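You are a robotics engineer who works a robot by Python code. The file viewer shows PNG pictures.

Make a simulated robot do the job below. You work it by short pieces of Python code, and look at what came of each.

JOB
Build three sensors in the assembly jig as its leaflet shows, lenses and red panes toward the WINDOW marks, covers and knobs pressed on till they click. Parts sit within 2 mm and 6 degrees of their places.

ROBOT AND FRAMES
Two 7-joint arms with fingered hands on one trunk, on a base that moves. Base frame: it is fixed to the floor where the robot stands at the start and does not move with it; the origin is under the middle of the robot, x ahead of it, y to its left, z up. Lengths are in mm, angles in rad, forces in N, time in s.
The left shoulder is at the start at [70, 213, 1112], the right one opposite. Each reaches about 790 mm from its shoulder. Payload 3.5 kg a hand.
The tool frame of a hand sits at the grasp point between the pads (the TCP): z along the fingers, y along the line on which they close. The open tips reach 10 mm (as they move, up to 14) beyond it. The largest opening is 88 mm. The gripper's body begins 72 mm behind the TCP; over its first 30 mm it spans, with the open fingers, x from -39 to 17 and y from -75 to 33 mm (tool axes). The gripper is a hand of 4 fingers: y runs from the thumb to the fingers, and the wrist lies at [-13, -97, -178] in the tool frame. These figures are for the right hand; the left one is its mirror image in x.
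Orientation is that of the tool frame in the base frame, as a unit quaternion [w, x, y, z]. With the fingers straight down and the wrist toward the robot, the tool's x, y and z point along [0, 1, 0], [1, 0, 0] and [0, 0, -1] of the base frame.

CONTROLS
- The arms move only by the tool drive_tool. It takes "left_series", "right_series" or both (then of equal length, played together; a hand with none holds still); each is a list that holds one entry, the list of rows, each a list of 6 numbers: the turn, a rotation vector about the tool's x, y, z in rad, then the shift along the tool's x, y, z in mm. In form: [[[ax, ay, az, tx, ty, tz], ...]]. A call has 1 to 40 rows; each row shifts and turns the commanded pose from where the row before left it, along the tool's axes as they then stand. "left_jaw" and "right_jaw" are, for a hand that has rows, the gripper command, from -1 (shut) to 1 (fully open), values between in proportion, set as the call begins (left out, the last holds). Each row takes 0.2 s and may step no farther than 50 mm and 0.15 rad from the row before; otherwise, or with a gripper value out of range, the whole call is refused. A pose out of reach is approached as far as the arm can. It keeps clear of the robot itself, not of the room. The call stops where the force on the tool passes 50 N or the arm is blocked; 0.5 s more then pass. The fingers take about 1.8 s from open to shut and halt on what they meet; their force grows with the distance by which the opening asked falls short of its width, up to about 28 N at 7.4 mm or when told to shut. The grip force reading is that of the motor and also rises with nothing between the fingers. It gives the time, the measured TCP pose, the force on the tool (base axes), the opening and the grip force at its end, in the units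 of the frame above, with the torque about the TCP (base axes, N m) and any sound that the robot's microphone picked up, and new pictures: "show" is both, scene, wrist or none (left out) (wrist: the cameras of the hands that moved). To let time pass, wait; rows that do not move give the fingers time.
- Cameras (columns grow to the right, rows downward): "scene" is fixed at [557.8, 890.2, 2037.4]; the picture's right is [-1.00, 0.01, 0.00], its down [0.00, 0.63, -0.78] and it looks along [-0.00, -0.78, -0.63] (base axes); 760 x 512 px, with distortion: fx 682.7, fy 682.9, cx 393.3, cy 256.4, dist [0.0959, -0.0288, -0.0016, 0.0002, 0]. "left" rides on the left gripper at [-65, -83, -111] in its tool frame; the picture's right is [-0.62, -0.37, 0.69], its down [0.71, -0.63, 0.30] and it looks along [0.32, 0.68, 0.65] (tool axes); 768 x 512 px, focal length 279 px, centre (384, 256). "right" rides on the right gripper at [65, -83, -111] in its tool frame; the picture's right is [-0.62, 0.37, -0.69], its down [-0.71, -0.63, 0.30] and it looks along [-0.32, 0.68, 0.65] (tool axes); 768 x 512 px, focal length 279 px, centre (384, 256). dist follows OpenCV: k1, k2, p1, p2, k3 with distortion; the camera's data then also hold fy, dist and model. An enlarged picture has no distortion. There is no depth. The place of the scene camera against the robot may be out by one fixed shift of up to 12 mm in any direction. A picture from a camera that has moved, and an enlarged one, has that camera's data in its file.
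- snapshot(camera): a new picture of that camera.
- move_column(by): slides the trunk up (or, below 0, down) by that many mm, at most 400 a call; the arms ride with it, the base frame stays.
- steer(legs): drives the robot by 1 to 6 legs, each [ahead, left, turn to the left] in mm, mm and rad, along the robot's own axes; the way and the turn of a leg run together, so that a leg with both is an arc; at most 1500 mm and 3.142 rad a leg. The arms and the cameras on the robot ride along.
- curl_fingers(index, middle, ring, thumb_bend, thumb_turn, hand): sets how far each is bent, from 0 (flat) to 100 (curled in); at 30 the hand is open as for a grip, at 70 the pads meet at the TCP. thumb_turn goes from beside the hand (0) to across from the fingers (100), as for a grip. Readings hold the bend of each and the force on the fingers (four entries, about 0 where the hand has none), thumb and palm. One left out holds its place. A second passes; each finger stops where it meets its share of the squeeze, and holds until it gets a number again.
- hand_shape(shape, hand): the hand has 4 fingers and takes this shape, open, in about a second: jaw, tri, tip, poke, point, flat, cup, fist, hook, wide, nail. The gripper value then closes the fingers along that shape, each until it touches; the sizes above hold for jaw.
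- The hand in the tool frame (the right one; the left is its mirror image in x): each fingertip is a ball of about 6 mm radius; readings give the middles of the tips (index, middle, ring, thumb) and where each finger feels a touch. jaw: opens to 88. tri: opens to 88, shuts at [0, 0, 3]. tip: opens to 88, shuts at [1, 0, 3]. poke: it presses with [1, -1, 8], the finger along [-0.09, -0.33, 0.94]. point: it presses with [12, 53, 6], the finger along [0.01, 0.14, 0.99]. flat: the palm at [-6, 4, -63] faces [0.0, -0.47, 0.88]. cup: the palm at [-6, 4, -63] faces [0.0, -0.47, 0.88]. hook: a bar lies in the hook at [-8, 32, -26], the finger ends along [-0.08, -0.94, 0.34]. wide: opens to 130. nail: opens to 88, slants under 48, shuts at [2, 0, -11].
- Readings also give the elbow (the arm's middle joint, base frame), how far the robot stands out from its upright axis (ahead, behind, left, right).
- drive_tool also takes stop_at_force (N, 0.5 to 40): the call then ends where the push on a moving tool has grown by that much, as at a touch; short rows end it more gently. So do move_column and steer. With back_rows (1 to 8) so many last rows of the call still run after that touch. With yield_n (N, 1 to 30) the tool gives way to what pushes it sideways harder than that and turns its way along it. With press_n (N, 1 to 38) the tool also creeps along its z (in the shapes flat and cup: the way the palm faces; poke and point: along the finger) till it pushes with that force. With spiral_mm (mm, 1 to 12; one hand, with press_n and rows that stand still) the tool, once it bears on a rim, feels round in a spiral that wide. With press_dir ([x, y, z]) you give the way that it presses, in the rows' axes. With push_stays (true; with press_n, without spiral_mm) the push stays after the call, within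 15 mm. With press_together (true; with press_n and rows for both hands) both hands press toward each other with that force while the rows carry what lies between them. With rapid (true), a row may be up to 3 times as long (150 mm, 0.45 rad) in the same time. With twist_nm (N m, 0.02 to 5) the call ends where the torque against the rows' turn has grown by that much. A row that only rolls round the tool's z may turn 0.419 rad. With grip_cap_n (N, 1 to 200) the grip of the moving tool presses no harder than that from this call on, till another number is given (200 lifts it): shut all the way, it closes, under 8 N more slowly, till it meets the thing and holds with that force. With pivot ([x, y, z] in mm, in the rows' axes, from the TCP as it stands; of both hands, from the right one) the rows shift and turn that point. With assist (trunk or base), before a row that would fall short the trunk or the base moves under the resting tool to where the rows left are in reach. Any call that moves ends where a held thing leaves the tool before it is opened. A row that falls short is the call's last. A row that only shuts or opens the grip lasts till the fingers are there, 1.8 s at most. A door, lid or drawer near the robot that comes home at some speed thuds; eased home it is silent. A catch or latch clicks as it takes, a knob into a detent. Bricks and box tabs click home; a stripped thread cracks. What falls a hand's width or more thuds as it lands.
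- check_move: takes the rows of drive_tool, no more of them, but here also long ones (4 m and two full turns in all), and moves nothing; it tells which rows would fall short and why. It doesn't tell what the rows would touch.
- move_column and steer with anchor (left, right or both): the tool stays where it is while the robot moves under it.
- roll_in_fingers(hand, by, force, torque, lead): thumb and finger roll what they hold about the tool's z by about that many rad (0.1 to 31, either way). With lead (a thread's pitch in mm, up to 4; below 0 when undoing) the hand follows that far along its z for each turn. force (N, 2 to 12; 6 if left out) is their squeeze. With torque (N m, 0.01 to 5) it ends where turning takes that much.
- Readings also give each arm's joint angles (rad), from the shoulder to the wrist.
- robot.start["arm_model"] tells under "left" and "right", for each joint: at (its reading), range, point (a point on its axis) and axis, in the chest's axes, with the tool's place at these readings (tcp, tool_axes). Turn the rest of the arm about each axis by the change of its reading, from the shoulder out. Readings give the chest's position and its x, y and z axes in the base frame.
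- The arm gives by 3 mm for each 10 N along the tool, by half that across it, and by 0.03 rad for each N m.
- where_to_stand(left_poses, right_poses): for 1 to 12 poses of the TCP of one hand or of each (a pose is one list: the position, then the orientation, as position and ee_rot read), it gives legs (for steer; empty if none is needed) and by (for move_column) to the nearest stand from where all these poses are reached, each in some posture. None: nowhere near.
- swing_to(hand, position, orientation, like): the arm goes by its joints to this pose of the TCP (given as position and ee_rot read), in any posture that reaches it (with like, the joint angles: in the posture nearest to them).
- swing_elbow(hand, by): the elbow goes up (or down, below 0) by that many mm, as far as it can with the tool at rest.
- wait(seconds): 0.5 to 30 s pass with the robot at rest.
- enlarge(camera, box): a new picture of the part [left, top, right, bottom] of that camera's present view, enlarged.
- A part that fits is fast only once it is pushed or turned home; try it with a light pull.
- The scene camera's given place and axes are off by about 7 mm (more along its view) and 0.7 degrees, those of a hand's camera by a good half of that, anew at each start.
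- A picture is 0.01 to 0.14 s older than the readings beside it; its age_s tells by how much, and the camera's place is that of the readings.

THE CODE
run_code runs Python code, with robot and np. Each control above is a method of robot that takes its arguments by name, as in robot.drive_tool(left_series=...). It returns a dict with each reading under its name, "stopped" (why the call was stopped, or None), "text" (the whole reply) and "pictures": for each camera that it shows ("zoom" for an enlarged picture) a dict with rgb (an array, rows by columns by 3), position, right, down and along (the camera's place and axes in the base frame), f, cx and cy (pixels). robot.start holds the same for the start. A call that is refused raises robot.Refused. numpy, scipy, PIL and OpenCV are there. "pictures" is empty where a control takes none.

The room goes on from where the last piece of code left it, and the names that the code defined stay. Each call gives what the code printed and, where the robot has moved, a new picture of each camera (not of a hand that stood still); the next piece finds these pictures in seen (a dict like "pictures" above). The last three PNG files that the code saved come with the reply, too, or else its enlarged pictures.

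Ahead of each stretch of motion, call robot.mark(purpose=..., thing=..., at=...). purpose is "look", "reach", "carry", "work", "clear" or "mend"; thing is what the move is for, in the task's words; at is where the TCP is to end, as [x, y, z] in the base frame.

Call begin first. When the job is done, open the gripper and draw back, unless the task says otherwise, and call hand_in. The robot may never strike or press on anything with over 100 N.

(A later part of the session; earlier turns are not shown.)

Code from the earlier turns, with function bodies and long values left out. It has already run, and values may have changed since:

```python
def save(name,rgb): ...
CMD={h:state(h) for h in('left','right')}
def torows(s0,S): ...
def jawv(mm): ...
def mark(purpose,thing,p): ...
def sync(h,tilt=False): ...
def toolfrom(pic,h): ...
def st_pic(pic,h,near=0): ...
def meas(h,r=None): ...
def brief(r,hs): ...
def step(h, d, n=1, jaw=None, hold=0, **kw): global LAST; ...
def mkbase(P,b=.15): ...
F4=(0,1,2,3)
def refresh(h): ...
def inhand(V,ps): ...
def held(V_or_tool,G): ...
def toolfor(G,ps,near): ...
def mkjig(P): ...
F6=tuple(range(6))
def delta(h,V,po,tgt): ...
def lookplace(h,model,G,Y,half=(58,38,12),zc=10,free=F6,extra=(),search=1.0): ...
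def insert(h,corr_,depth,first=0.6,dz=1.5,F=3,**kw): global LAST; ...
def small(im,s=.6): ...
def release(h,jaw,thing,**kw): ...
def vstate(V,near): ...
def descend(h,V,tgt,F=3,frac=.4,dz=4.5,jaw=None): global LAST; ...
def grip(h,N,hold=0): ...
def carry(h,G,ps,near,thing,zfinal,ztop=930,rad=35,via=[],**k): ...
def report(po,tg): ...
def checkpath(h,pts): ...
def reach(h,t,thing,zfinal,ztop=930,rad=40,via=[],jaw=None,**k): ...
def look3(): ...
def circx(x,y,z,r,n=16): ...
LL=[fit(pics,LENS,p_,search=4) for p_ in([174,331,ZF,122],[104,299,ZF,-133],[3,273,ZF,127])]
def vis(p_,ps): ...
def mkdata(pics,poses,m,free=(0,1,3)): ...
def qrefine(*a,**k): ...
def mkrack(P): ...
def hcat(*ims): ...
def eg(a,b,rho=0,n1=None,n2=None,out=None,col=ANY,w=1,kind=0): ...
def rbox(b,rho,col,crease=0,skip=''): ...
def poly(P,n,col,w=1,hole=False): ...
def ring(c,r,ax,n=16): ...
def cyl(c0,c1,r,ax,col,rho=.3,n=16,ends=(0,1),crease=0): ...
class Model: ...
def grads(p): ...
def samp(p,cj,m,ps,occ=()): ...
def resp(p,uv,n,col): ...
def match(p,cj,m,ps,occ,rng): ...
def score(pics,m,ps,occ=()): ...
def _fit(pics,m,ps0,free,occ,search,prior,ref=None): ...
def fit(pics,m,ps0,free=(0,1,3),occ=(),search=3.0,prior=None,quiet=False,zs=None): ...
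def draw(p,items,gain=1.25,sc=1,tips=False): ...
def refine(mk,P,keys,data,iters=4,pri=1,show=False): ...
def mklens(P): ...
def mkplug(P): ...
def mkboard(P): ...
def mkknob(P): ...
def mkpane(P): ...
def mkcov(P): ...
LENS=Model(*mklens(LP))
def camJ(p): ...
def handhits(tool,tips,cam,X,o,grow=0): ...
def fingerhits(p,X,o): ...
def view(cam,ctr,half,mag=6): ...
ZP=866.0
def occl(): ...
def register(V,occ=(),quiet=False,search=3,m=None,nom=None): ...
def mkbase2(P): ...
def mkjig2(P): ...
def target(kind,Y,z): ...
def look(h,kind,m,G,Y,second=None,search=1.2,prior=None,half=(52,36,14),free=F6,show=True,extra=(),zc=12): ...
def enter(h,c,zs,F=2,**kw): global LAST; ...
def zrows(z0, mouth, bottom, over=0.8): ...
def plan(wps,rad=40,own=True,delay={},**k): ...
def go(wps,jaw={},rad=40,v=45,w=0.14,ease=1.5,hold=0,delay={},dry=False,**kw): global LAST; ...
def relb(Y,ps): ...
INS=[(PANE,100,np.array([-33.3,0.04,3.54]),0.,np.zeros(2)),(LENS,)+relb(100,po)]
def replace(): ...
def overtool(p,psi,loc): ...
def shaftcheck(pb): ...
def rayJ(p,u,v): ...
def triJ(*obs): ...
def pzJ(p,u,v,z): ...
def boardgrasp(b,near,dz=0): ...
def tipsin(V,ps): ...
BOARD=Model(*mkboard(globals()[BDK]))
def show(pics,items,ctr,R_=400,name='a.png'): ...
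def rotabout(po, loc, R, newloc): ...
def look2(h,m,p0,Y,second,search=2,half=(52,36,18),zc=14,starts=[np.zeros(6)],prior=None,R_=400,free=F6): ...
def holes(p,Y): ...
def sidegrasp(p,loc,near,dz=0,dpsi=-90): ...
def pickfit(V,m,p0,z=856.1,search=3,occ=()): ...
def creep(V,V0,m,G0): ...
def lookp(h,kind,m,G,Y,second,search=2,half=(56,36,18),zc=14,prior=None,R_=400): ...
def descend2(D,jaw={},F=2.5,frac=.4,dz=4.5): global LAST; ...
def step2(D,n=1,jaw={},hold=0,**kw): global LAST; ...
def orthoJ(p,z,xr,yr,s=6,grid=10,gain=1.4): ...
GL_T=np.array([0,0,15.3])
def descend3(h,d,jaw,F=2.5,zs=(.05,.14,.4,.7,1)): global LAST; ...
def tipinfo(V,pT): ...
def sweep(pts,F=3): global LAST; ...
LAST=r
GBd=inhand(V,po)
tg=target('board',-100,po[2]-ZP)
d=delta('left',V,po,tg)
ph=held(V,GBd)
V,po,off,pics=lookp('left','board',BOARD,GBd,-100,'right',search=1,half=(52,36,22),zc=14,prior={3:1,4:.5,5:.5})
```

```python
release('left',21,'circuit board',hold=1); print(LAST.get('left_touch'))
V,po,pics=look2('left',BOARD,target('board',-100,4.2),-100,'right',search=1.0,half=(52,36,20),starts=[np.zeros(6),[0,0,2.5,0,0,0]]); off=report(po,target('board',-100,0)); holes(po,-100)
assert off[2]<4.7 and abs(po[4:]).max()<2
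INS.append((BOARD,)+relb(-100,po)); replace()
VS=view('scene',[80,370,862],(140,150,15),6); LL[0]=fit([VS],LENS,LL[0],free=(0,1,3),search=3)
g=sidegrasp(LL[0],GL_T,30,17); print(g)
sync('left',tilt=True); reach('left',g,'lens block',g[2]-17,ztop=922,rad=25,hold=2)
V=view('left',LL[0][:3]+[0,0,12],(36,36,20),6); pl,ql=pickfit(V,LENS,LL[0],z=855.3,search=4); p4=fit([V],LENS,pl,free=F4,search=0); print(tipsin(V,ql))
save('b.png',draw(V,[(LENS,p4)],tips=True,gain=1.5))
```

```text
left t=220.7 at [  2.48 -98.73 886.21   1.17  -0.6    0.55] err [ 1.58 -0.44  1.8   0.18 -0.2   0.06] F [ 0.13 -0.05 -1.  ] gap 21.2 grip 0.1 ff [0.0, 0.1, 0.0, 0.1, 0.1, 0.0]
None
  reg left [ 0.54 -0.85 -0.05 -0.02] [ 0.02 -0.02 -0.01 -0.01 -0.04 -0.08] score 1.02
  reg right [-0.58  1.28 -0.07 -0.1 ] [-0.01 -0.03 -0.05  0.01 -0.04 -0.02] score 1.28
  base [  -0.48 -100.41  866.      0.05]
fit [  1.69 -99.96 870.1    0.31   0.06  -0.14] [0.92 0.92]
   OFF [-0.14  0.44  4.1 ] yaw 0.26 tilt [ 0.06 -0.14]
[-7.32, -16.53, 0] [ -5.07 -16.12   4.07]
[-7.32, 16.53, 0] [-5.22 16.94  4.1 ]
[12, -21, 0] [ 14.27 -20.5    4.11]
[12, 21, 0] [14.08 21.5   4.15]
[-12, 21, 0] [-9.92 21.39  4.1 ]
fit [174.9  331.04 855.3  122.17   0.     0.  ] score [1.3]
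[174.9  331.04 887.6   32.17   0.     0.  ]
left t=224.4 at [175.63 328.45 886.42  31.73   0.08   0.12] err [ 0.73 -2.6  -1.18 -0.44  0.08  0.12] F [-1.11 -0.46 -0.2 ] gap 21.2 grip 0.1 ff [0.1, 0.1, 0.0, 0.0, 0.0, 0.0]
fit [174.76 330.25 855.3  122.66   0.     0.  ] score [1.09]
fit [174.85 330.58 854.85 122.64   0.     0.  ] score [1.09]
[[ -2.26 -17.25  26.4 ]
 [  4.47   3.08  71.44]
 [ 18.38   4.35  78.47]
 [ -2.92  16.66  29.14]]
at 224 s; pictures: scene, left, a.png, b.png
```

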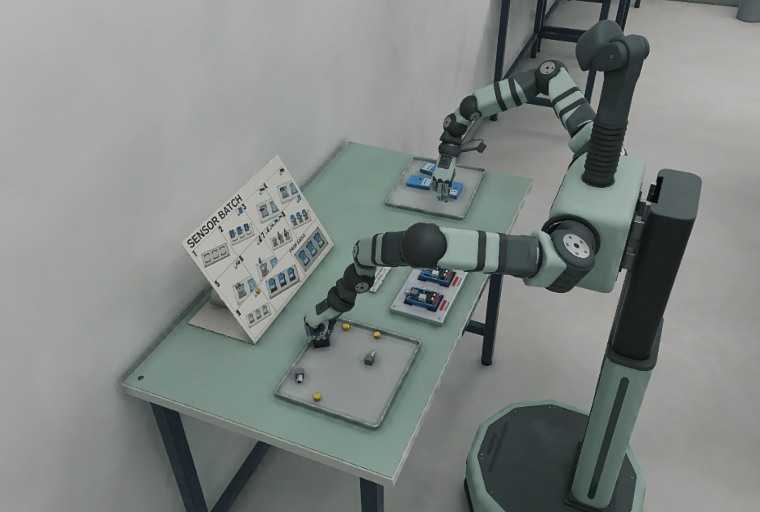

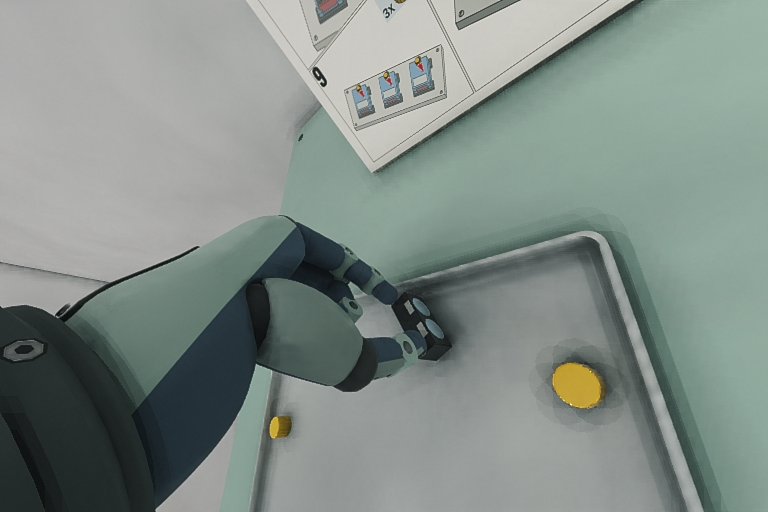

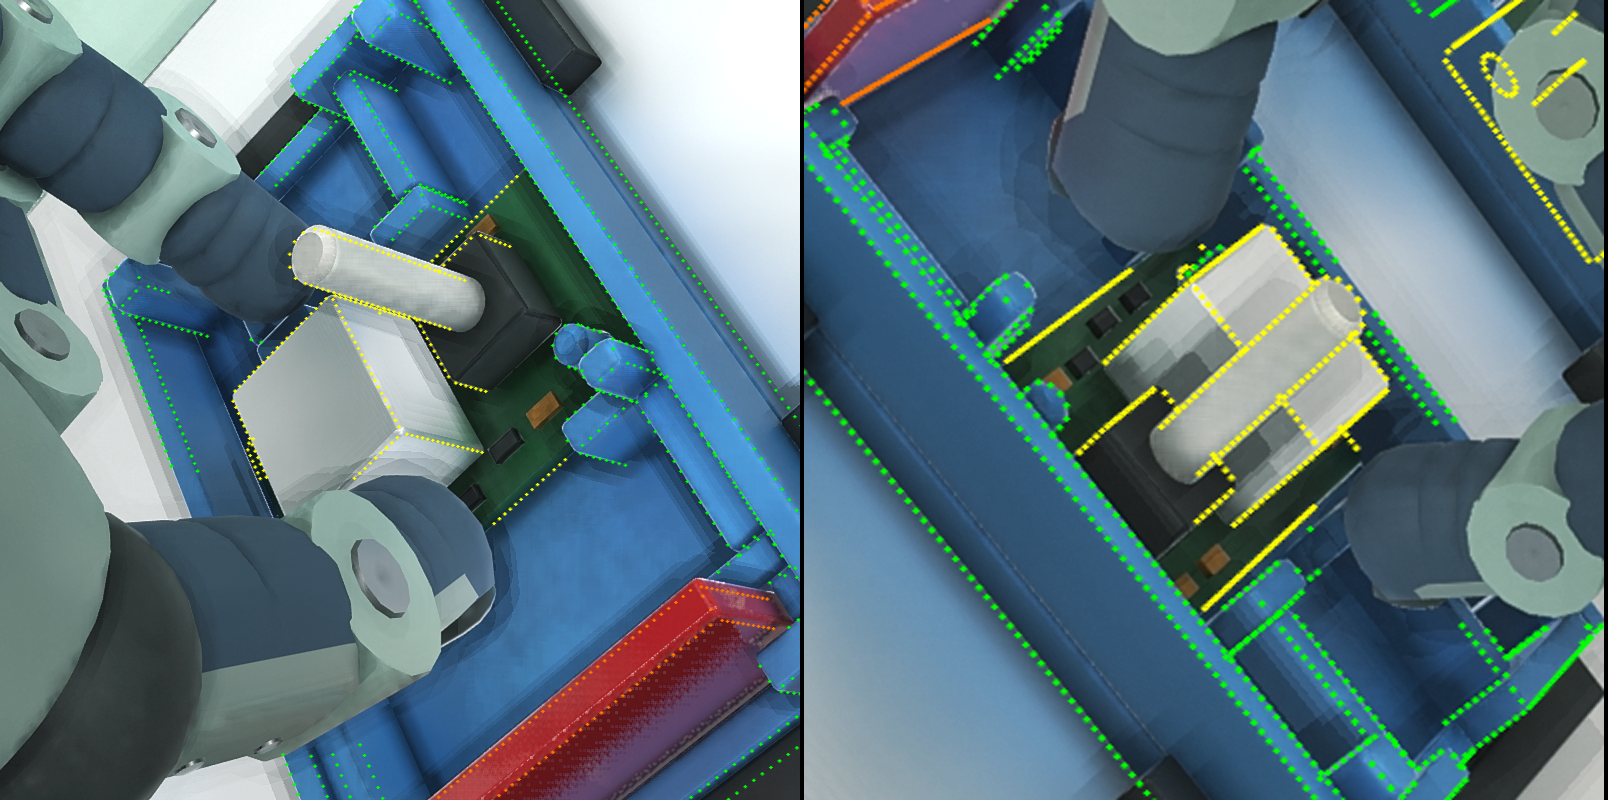

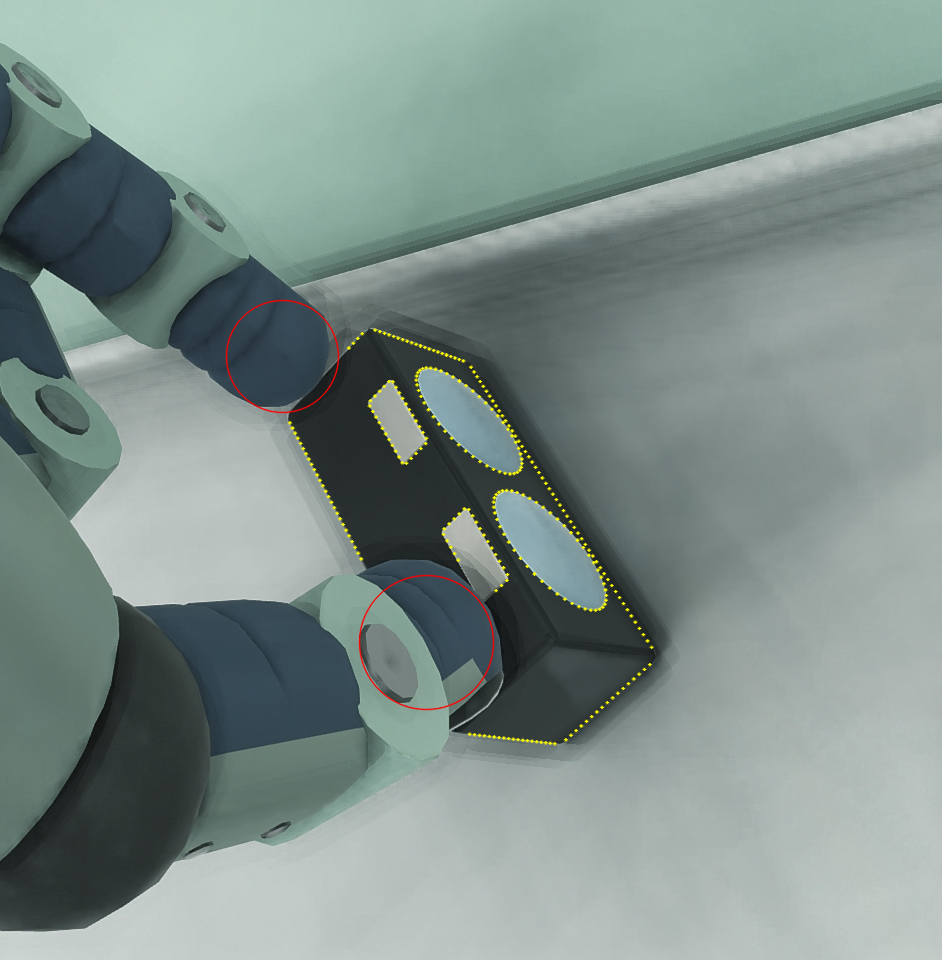

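```python
for uv in ((600,195),(600,215),(600,232),(800,140),(800,160),(800,178)): print(uv,pzJ(V,*uv,865.5))
for uv in ((600,268),(800,212)): print(uv,pzJ(V,*uv,855.3))
save('a.png',hcat(orthoJ(V,855.3,(150,230),(280,370)),orthoJ(VS,855.3,(150,230),(280,370)),orthoJ(VS,865.5,(150,230),(280,370))))
```

```text
(600, 195) [204.01 310.83 865.5 ]
(600, 215) [201.99 310.99 865.5 ]
(600, 232) [200.29 311.13 865.5 ]
(800, 140) [203.81 290.13 865.5 ]
(800, 160) [201.96 290.36 865.5 ]
(800, 178) [200.3  290.57 865.5 ]
(600, 268) [200.84 317.72 855.3 ]
(800, 212) [201.36 295.68 855.3 ]
at 224 s; pictures: a.png
```

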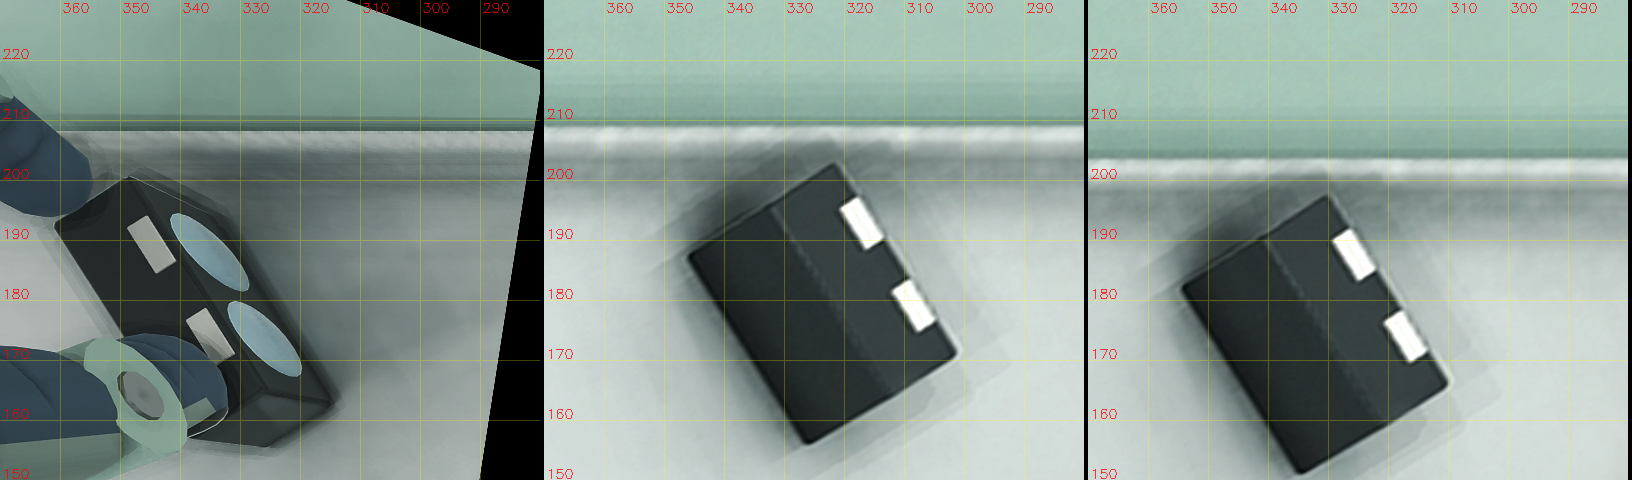

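```python
pl,ql=pickfit(V,LENS,p4,z=855.0,search=2)
t=sidegrasp(ql,[.7,1.2,16.0],30); t[4]=-3
d=t-vstate(V,30); d[5]=0; d[:2]-=.4*np.array([-.7,2.6]); print(d)
S=[CMD['left']+d*np.array([k,k,t_,k,k,k]) for k,t_ in ((.5,.05),(1,.15),(1,.3))]
r=robot.drive_tool(left_series=[torows(CMD['left'],S)],left_jaw=jawv(42.5),stop_at_force=2.5); LAST=r; CMD['left']=S[-1]; brief(r,['left'])
V=view('left',LL[0][:3]+[0,0,12],(36,36,20),6); pl,ql=pickfit(V,LENS,pl,z=855.3,search=3); p4=fit([V],LENS,pl,free=F4,search=0); print(tipsin(V,ql),inhand(V,p4)[0])
save('a.png',draw(V,[(LENS,p4)],tips=True,gain=1.5))
```

```text
fit [174.82 330.47 855.   122.65   0.     0.  ] score [1.09]
[ -2.98   0.74 -15.42   0.93  -3.08   0.  ]
left t=225.5 at [171.05 331.19 881.12  33.13  -2.91   0.22] err [-0.87 -0.59 -1.85  0.04  0.17  0.22] F [-0.32 -0.02 -0.2 ] gap 41.6 grip 0.1 ff [0.0, 0.0, 0.1, 0.0, 0.1, 0.1]
fit [173.29 329.95 855.3  122.89   0.     0.  ] score [1.14]
fit [173.72 330.96 854.17 122.7    0.     0.  ] score [1.15]
[[  2.08 -27.02  24.05]
 [  8.57   6.28  65.94]
 [ 22.44   8.19  72.91]
 [  1.45  28.39  22.84]] [-1.75  0.74 27.02]
at 226 s; pictures: scene, left, a.png
```

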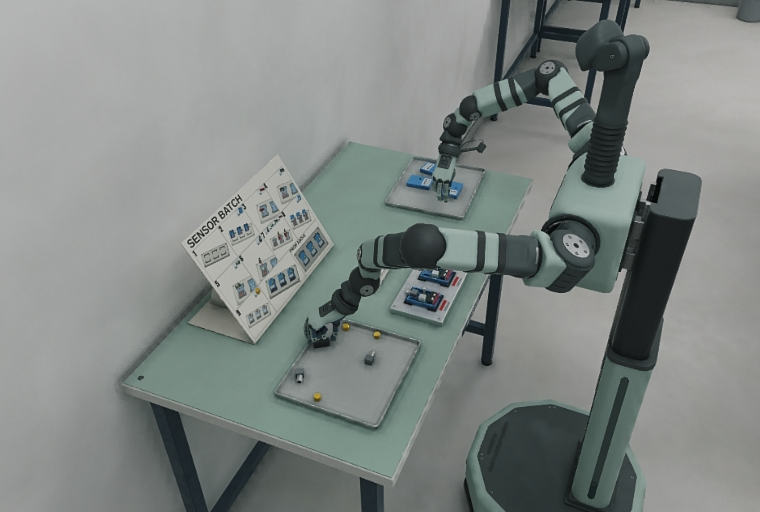

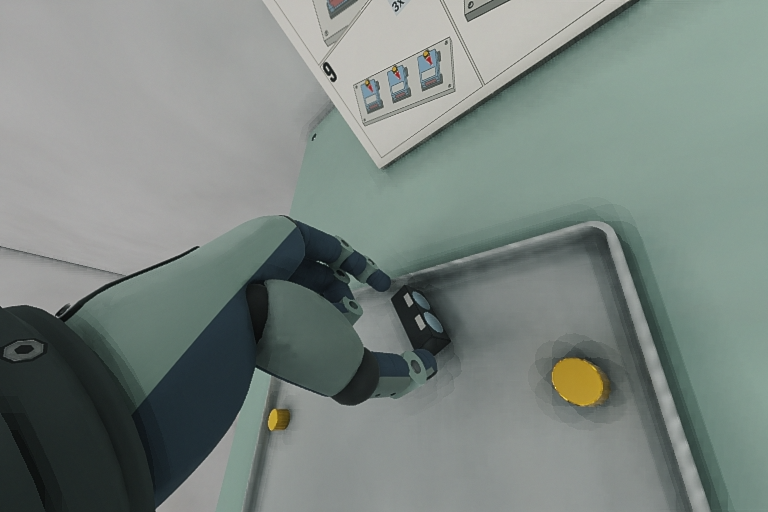

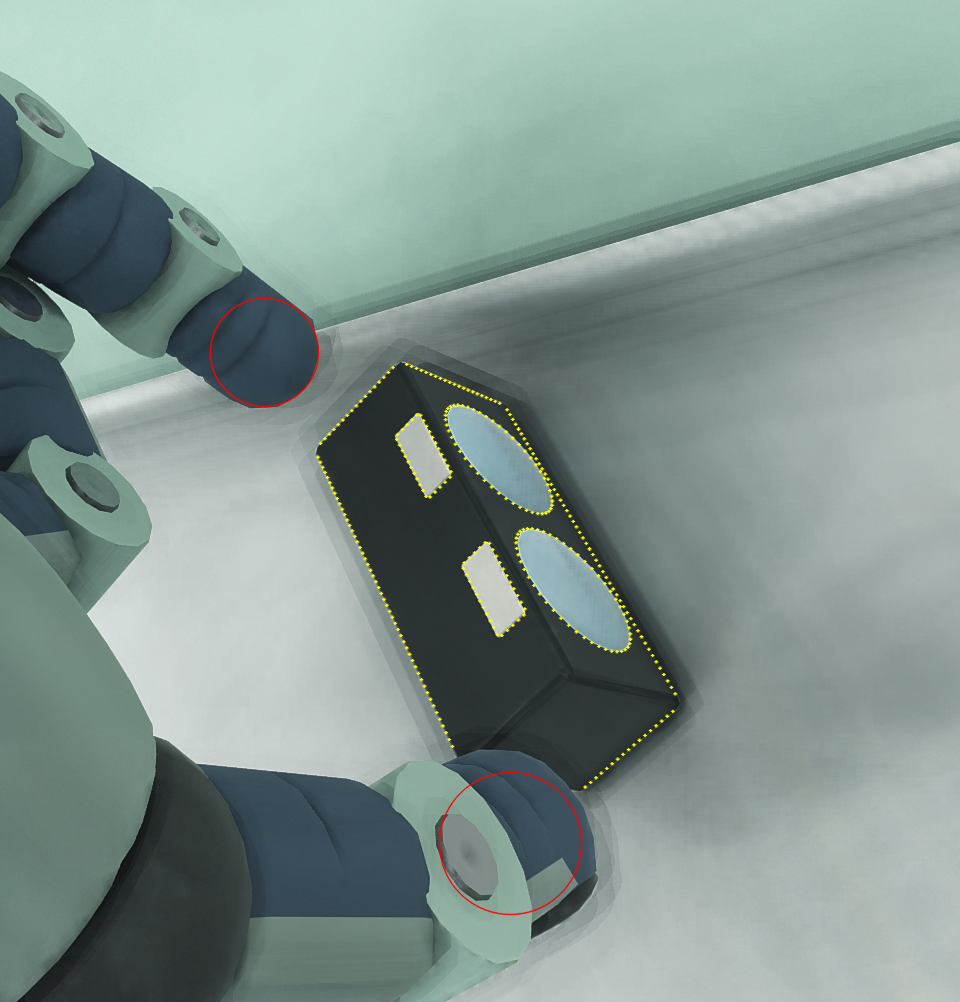

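```python
enter('left',[0,0,0,0],[3.5,6.5,9,10.7],F=2.5); print(LAST.get('left_touch'))
V=view('left',LL[0][:3]+[0,0,10],(36,36,18),6); p4=fit([V],LENS,p4,free=F4,search=2); T=tipsin(V,p4); print(T,inhand(V,p4)[0])
hz=inhand(V,p4)[0][2]; assert 14<hz<17.5
step2({'left':[0,0,min(0,16-hz)]},jaw={'left':0},hold=3,grip_cap_n=7)
assert LAST['left_touch'][0] and LAST['left_touch'][3]
V0=view('left',LL[0][:3]+[0,0,10],(36,36,18),6); p4=fit([V0],LENS,p4,free=F4,search=2); GL=inhand(V0,p4); print(GL[0])
mark('carry','lens block',sidegrasp(target('lens',-100,7),GL_T,-90))
S=[CMD['left']+[0,0,z,0,0,0] for z in (2,8,18,30)]; r=robot.drive_tool(left_series=[torows(CMD['left'],S)]); CMD['left']=S[-1]; LAST=r; brief(r,['left']); print(r['left_touch'])
V=view('left',LL[0][:3]+[0,0,40],(36,36,18),6); p=fit([V],LENS,held(V,GL),free=F6,search=2); GL=inhand(V,p); print(GL[0])
save('a.png',draw(V,[(LENS,p)],tips=True,gain=1.5))
```

```text
left t=226.6 at [172.07 331.47 869.63  32.97  -2.83   0.06] err [ 0.15 -0.31 -2.65 -0.12  0.24  0.06] F [-0.01  0.54  0.4 ] gap 41.6 grip 0.0 ff [0.2, 0.1, 0.1, 0.0, 0.0, 0.0]
None
fit [173.95 330.78 853.06 122.51   0.     0.  ] score [1.15 1.15 1.15]
[[  1.91 -26.01  14.71]
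 [  8.4    7.26  56.63]
 [ 22.28   9.21  63.56]
 [  1.07  29.4   13.57]] [-1.62  0.38 16.61]
left t=228.4 at [172.08 330.83 869.51  33.04  -2.86   0.01] err [ 0.16 -0.95 -2.16 -0.05  0.21  0.01] F [0.46 0.73 0.4 ] gap 33.3 grip 7.3 ff [6.7, 0.0, 0.0, 0.1, 6.8, 0.0]
   [[-0.2, 21.8, 3.4], [6.8, -3.5, -48.2], [20.4, -5.8, -53.1], [-0.4, -24.0, 1.7]] [[-0.2, 19.4, 3.1], None, None, [0.6, -19.8, 3.0]]
fit [173.35 329.82 854.07 122.78   0.     0.  ] score [1.15 1.15 1.15]
[-1.54 -0.26 15.45]
left t=229.7 at [172.34 329.9  900.97  32.99  -2.93   0.06] err [ 0.42 -1.88 -0.7  -0.11  0.15  0.06] F [ 0.8 -0.1 -0.2] gap 33.3 grip 7.0 ff [6.8, 0.0, 0.0, 0.1, 6.7, 0.0]
[[-0.3, 19.4, 3.0], None, None, [0.3, -20.0, 2.8]]
fit [173.54 328.62 885.75 122.56  -0.26   0.36] score [1.54 1.54 1.54]
[-1.74 -0.47 15.21]
at 230 s; pictures: scene, left, a.png
```

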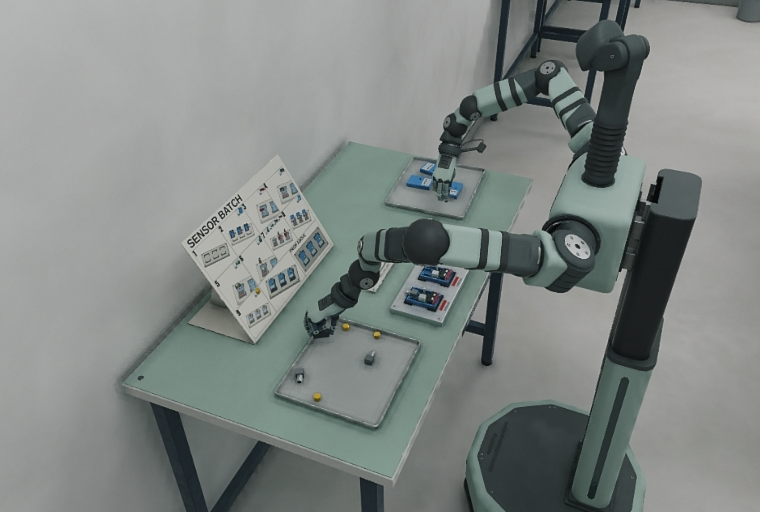

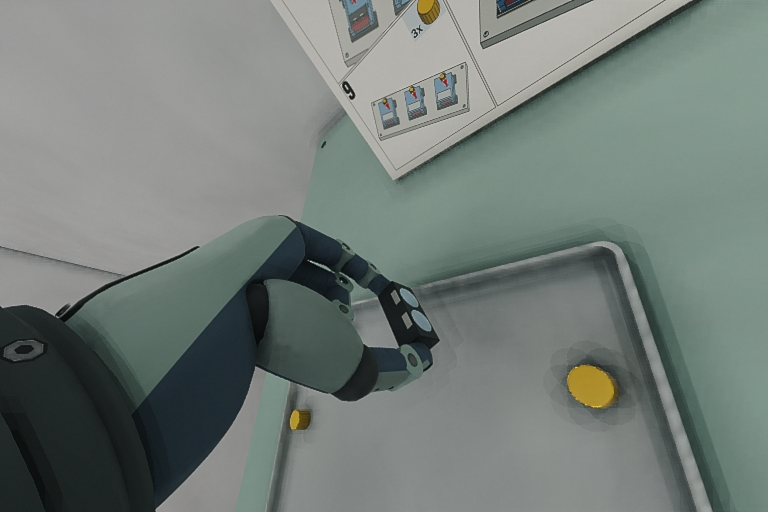

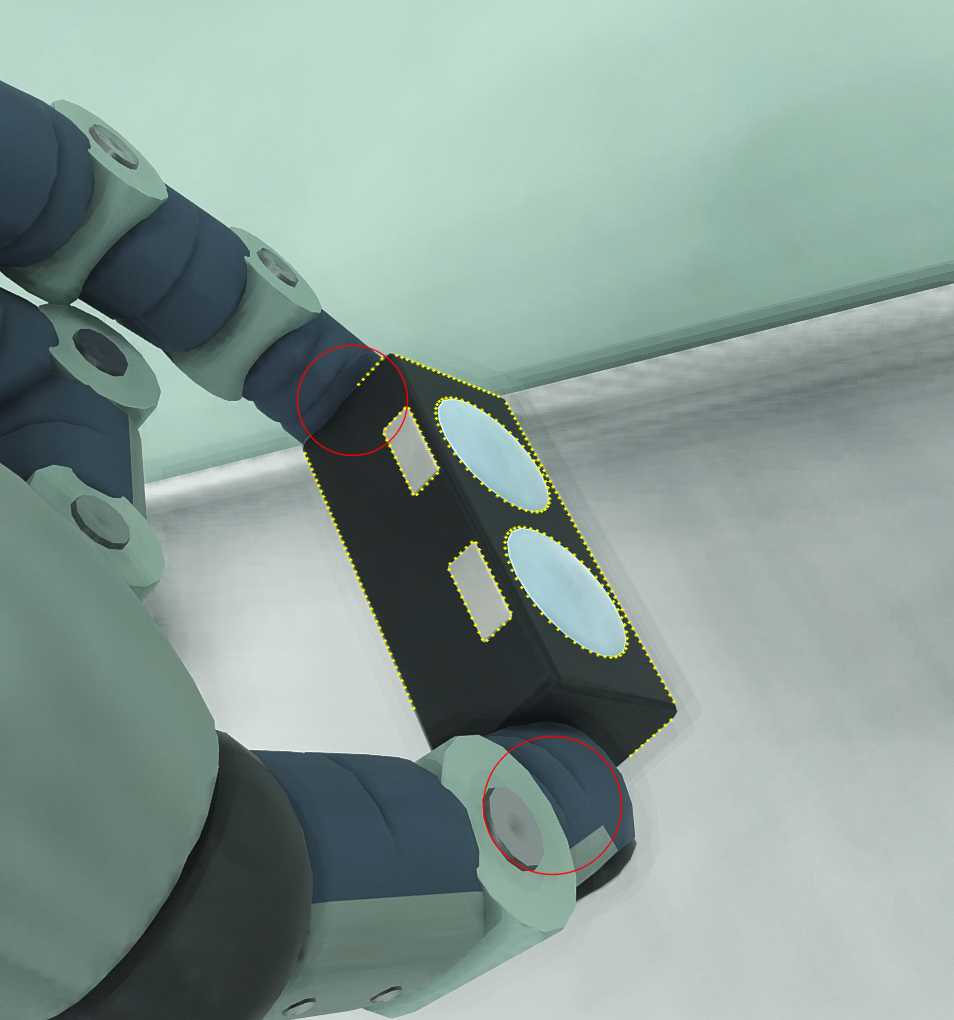

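```python
GL=(np.array([-1.6,-.25,15.5]),GL[1])
carry('left',GL,target('lens',-100,24),-90,'lens block',ZP+7,ztop=926,rad=20,hold=2); print(LAST.get('left_touch'))
V,po,off,pics=lookp('left','lens',LENS,GL,-100,'right',search=2,half=(52,36,22),zc=20); offh=report(held(V,GL),target('lens',-100,0))
```

```text
left t=234.3 at [-19.26 -97.63 904.8  -89.67  -2.94   0.16] err [ 0.44  2.31 -0.71 -0.14 -0.27 -0.26] F [0.03 0.45 0.1 ] gap 33.3 grip 6.9 ff [6.6, 0.0, 0.0, 0.0, 6.7, 0.0]
[[0.3, 19.0, 2.8], None, None, [-0.2, -18.7, 3.0]]
  reg left [-0.54 -2.02  0.19  0.09] [ 0.04 -0.03 -0.09 -0.04 -0.02  0.05] score 1.30
  reg right [-0.21  0.62  0.51 -0.  ] [ 0.01  0.14  0.07 -0.02  0.1   0.  ] score 1.31
  base [  -0.5  -100.49  866.     -0.  ]
fit [-20.39 -96.05 889.42  -0.48  -0.85  -0.34] [1.25]
   OFF [ 0.81  4.43 23.42] yaw -0.48 tilt [-0.85 -0.34]
   inhand [-1.56 -0.3  15.23] [-0.61 -0.54 -0.35]
   OFF [ 0.78  4.37 23.15] yaw -0.14 tilt [-0.25  0.2 ]
at 234 s; pictures: scene, left, a.png
```

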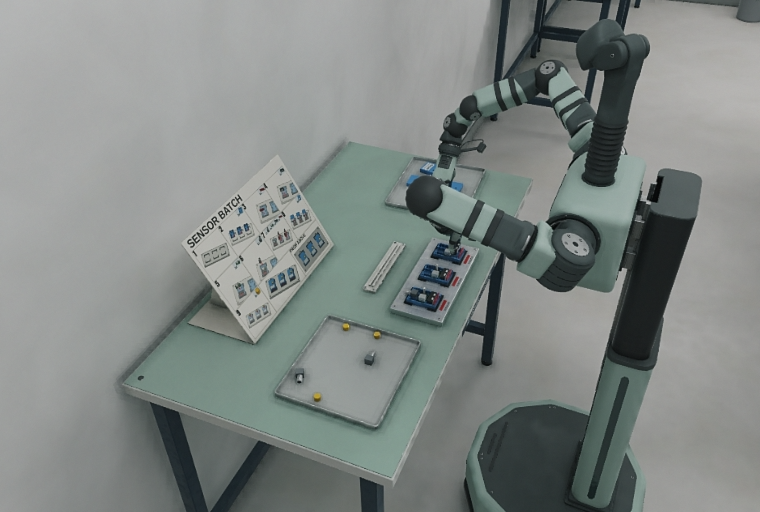

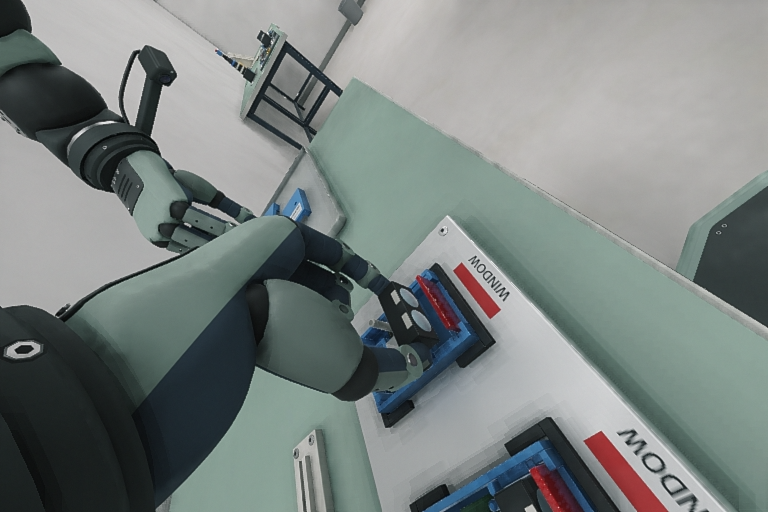

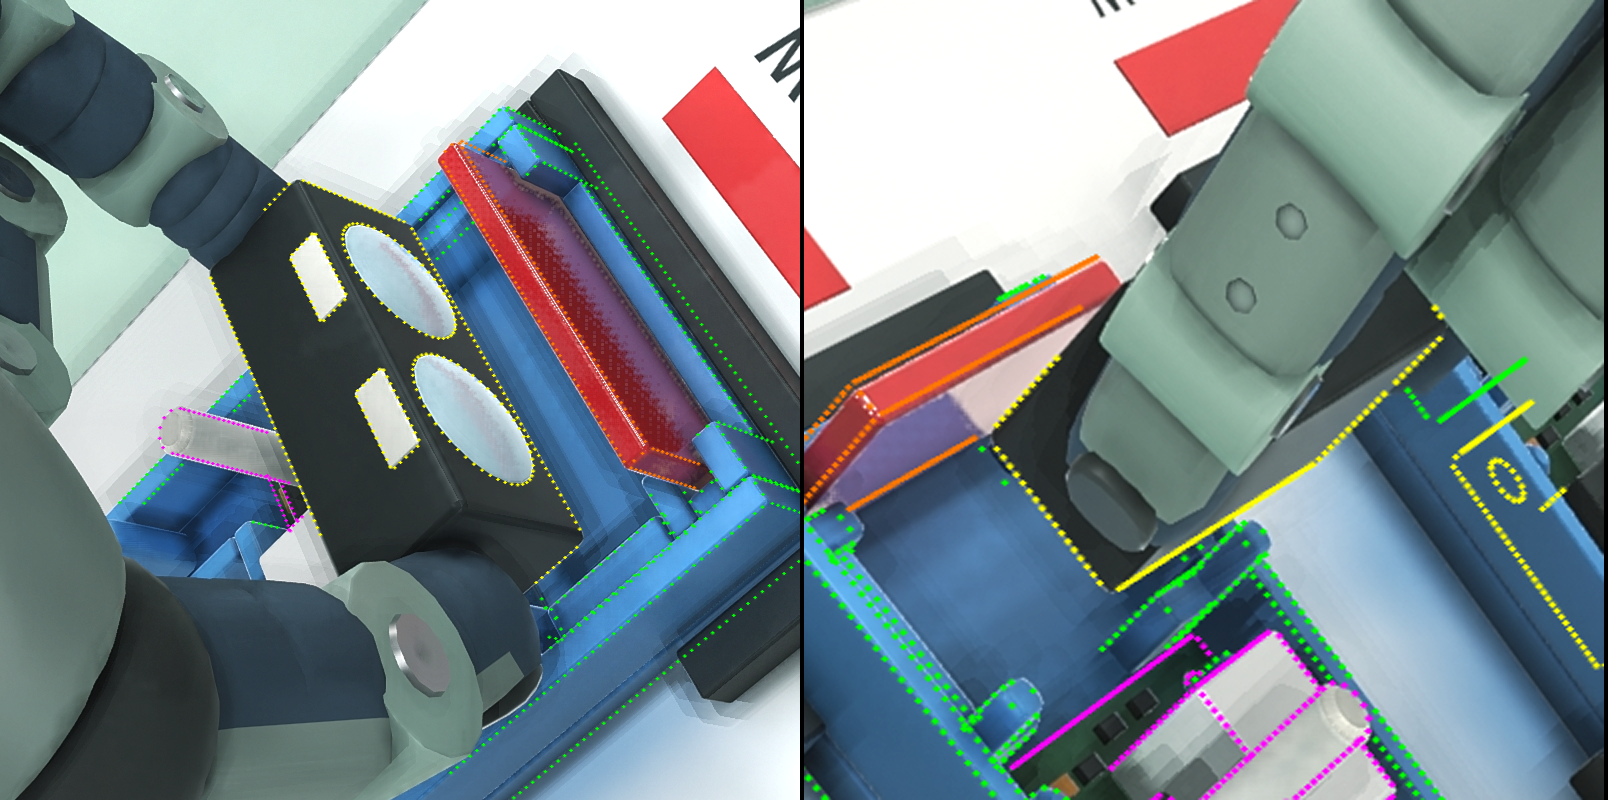

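```python
GL=inhand(V,np.r_[(po+held(V,GL))/2])
d=np.array([-1.2,-3.7,0,.3,0,0]); S=[CMD['left']+d*k+[0,0,-z,0,0,0] for k,z in ((.5,1.5),(1,3.2),(1,5),(1,6.6),(1,8.2),(1,10))]
r=robot.drive_tool(left_series=[torows(CMD['left'],S)],stop_at_force=2); LAST=r; CMD['left']=S[-1]; brief(r,['left'])
V,po,off,pics=lookp('left','lens',LENS,GL,-100,'right',search=1,half=(52,36,22),zc=16); offh=report(held(V,GL),target('lens',-100,0))
```

```text
left t=235.9 at [ -20.93 -101.66  896.02  -89.08   -2.81    0.18] err [-0.03  1.98  0.51  0.15 -0.13 -0.23] F [ 0.24 -0.33 -0.4 ] gap 33.3 grip 7.1 ff [6.5, 0.1, 0.1, 0.0, 6.8, 0.1]
  reg left [-0.47 -1.72 -0.28  0.11] [ 0.02 -0.03 -0.01 -0.02  0.02 -0.02] score 1.27
  reg right [-0.18  0.6   0.53 -0.  ] [ 0.    0.11  0.1  -0.01  0.1   0.01] score 1.36
  base [  -0.5  -100.47  866.     -0.01]
fit [ -22.37 -100.01  881.28    0.49   -0.07    0.12] [1.18]
   OFF [-1.16  0.45 15.28] yaw 0.5 tilt [-0.07  0.12]
   inhand [-1.79 -0.62 15.05] [0.38 0.14 0.26]
   OFF [-0.95  0.09 14.99] yaw 0.24 tilt [-0.46 -0.02]
at 236 s; pictures: scene, left, a.png
```

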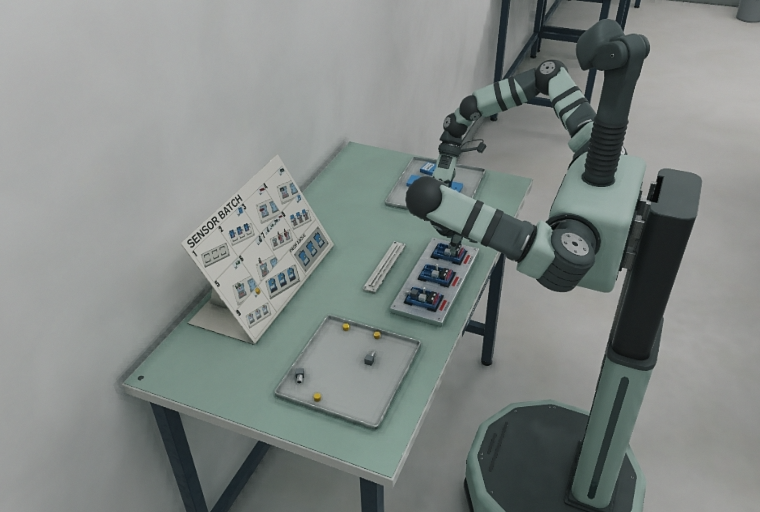

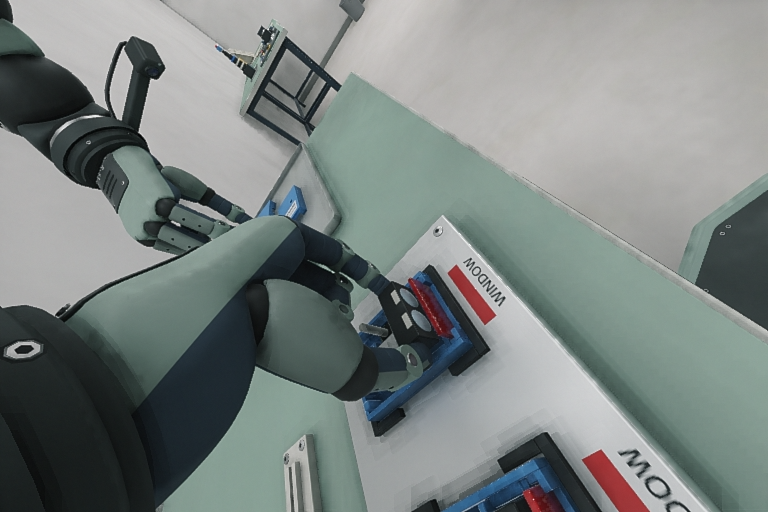

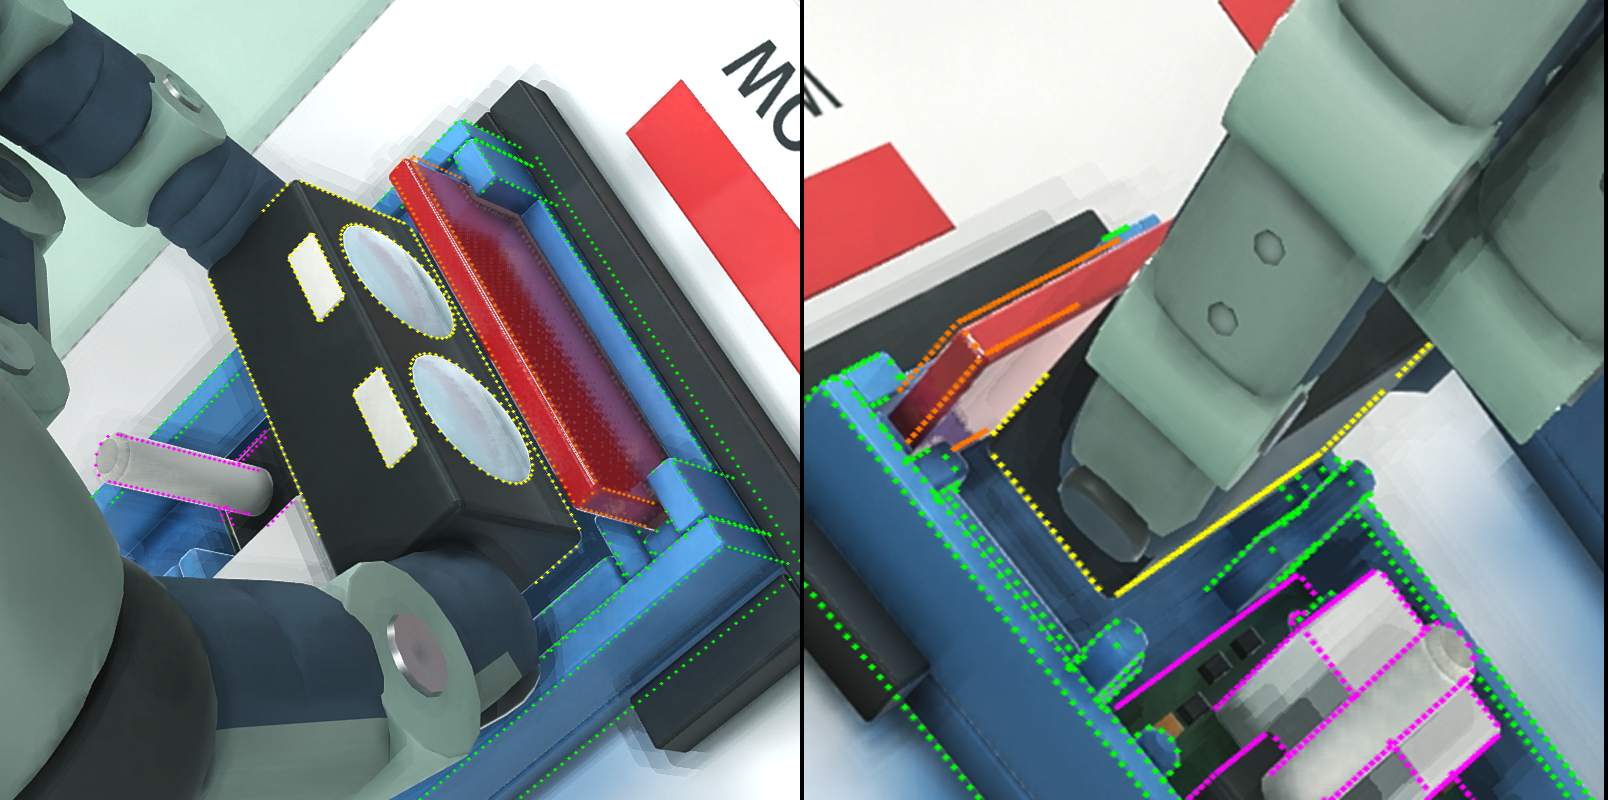

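```python
enter('left',[.8,-.2,0,-.3],[1.2,2.6,3.5,4.2,4.9,5.6,6.6,7.7],F=2); print(LAST.get('left_touch'))
V,po,off,pics=lookp('left','lens',LENS,GL,-100,'right',search=1,half=(52,36,22),zc=14); offh=report(held(V,GL),target('lens',-100,0))
```

```text
left t=238.2 at [ -20.35 -102.96  889.04  -89.65   -2.8     0.11] err [-0.25  0.88  1.23 -0.11 -0.13 -0.3 ] F [0.48 1.71 0.1 ] gap 33.3 grip 7.3 ff [6.5, 0.0, 0.0, 0.0, 7.4, 0.2]
STOPPED stopped in row 8 (left hand): the force on th
[[0.0, 17.8, 2.8], None, None, [0.4, -19.8, 3.5]]
  reg left [-0.03 -2.21 -0.69  0.06] [ 0.04 -0.03 -0.11 -0.03 -0.07 -0.  ] score 1.28
  reg right [-0.21  0.64  0.51 -0.  ] [-0.    0.12  0.09 -0.    0.1   0.01] score 1.37
  base [  -0.48 -100.47  866.      0.01]
fit [ -20.95 -101.97  873.29   -0.09   -0.8    -2.08] [1.3]
   OFF [ 0.22 -1.49  7.29] yaw -0.1 tilt [-0.8  -2.08]
   inhand [-0.57  0.44 16.46] [-0.42 -2.11  0.16]
   OFF [-0.8  -0.73  8.35] yaw -0.29 tilt [-0.37  0.03]
at 238 s; pictures: scene, left, a.png
```

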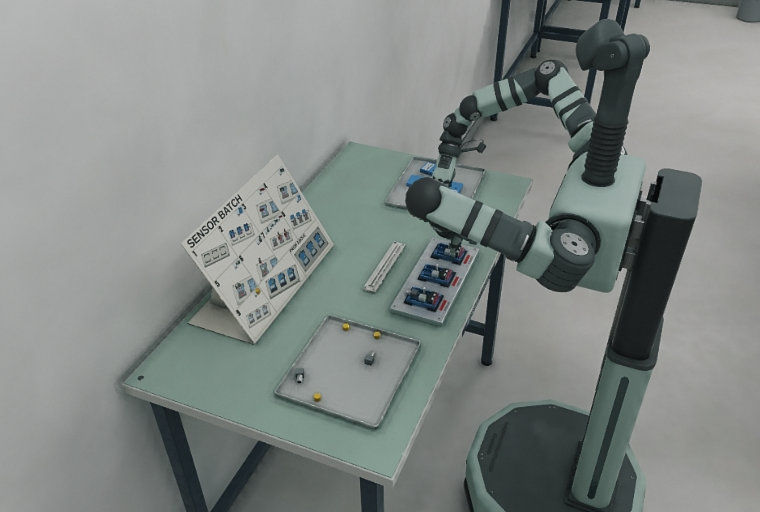

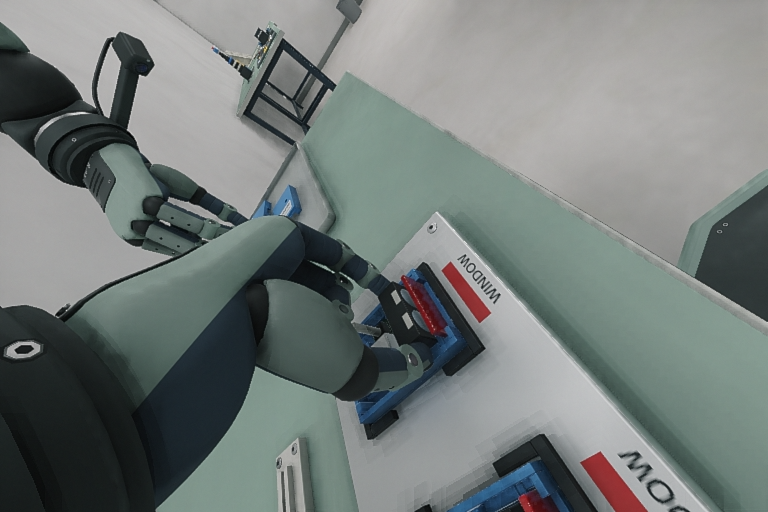

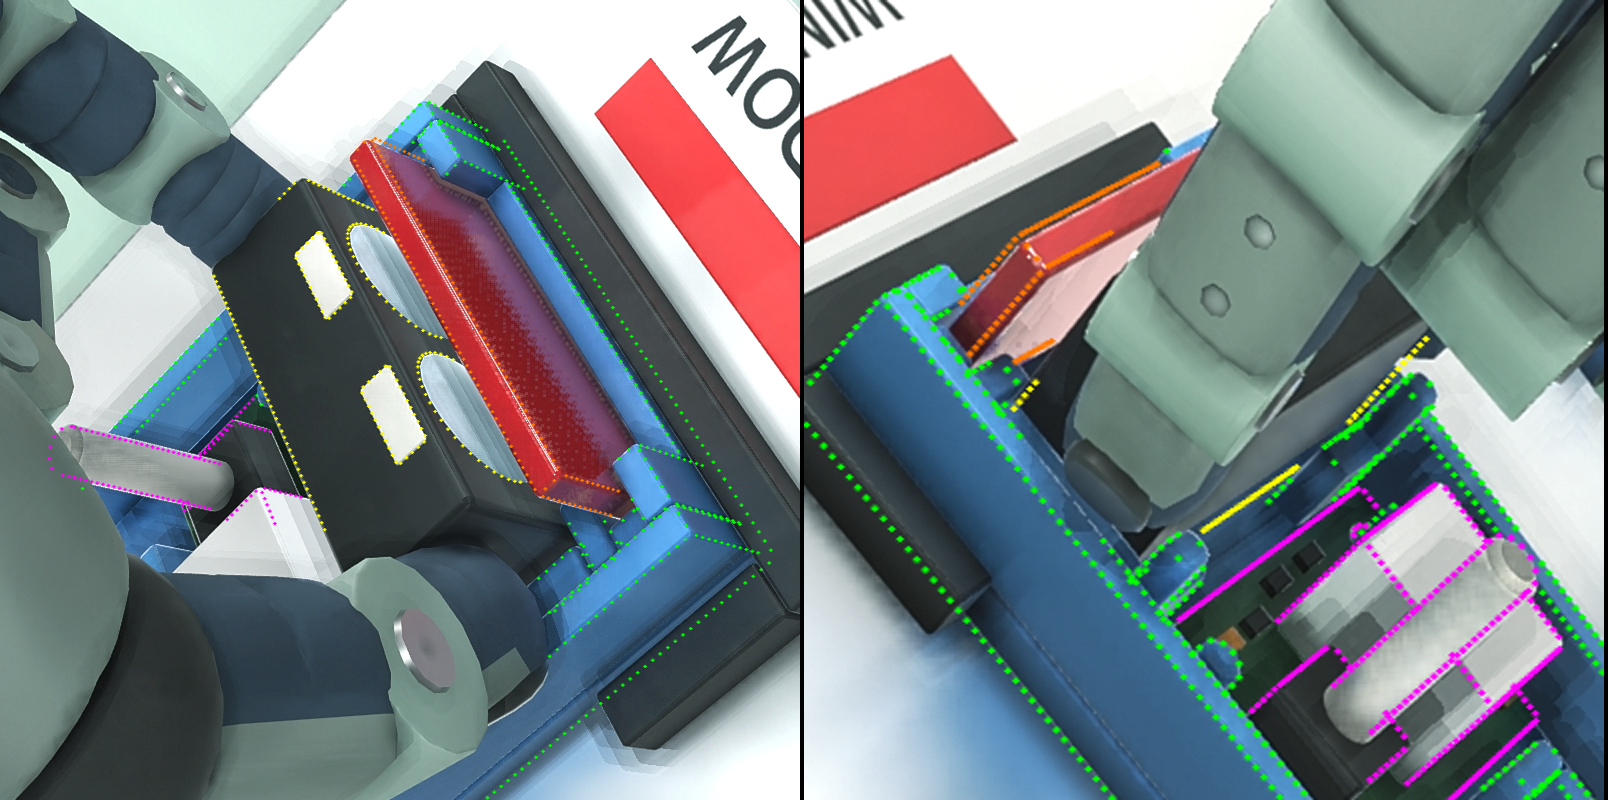

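```python
sync('left'); enter('left',[.4,.5,0,0],[.3,.9],F=2.5); print(LAST.get('left_touch'))
release('left',43,'lens block',hold=1); print(LAST.get('left_touch'))
V,po,pics=look2('left',LENS,target('lens',-100,4.2),-100,'right',search=1.0,half=(52,36,20),starts=[np.zeros(6),[0,0,2.5,0,0,0]]); off=report(po,target('lens',-100,0))
```

```text
left t=238.7 at [ -20.11 -102.48  888.86  -89.67   -2.88    0.12] err [-0.16 -0.01  0.72 -0.03 -0.2  -0.3 ] F [1.41 0.25 1.5 ] gap 33.3 grip 7.3 ff [7.2, 0.1, 0.0, 0.1, 8.3, 0.0]
[[-0.4, 19.4, 2.8], None, None, [-0.8, -20.4, 4.1]]
left t=240.4 at [ -19.74 -101.91  889.51  -89.59   -2.7     0.05] err [ 0.21  0.56  1.37  0.06 -0.03 -0.36] F [-0.83 -0.34 -0.1 ] gap 42.7 grip 0.0 ff [0.0, 0.0, 0.1, 0.0, 0.0, 0.1]
None
  reg left [-0.32 -2.06  1.2   0.12] [ 0.01  0.    0.08 -0.02  0.01  0.03] score 1.25
  reg right [-0.2   0.67  0.49 -0.01] [ 0.    0.11  0.1  -0.01  0.1   0.02] score 1.37
  base [  -0.48 -100.19  866.      0.08]
fit [ -20.71 -101.51  869.06    0.23   -0.1     0.31] [1.27 1.19]
   OFF [ 0.46 -1.29  3.06] yaw 0.14 tilt [-0.1   0.31]
at 240 s; pictures: scene, left, a.png
```

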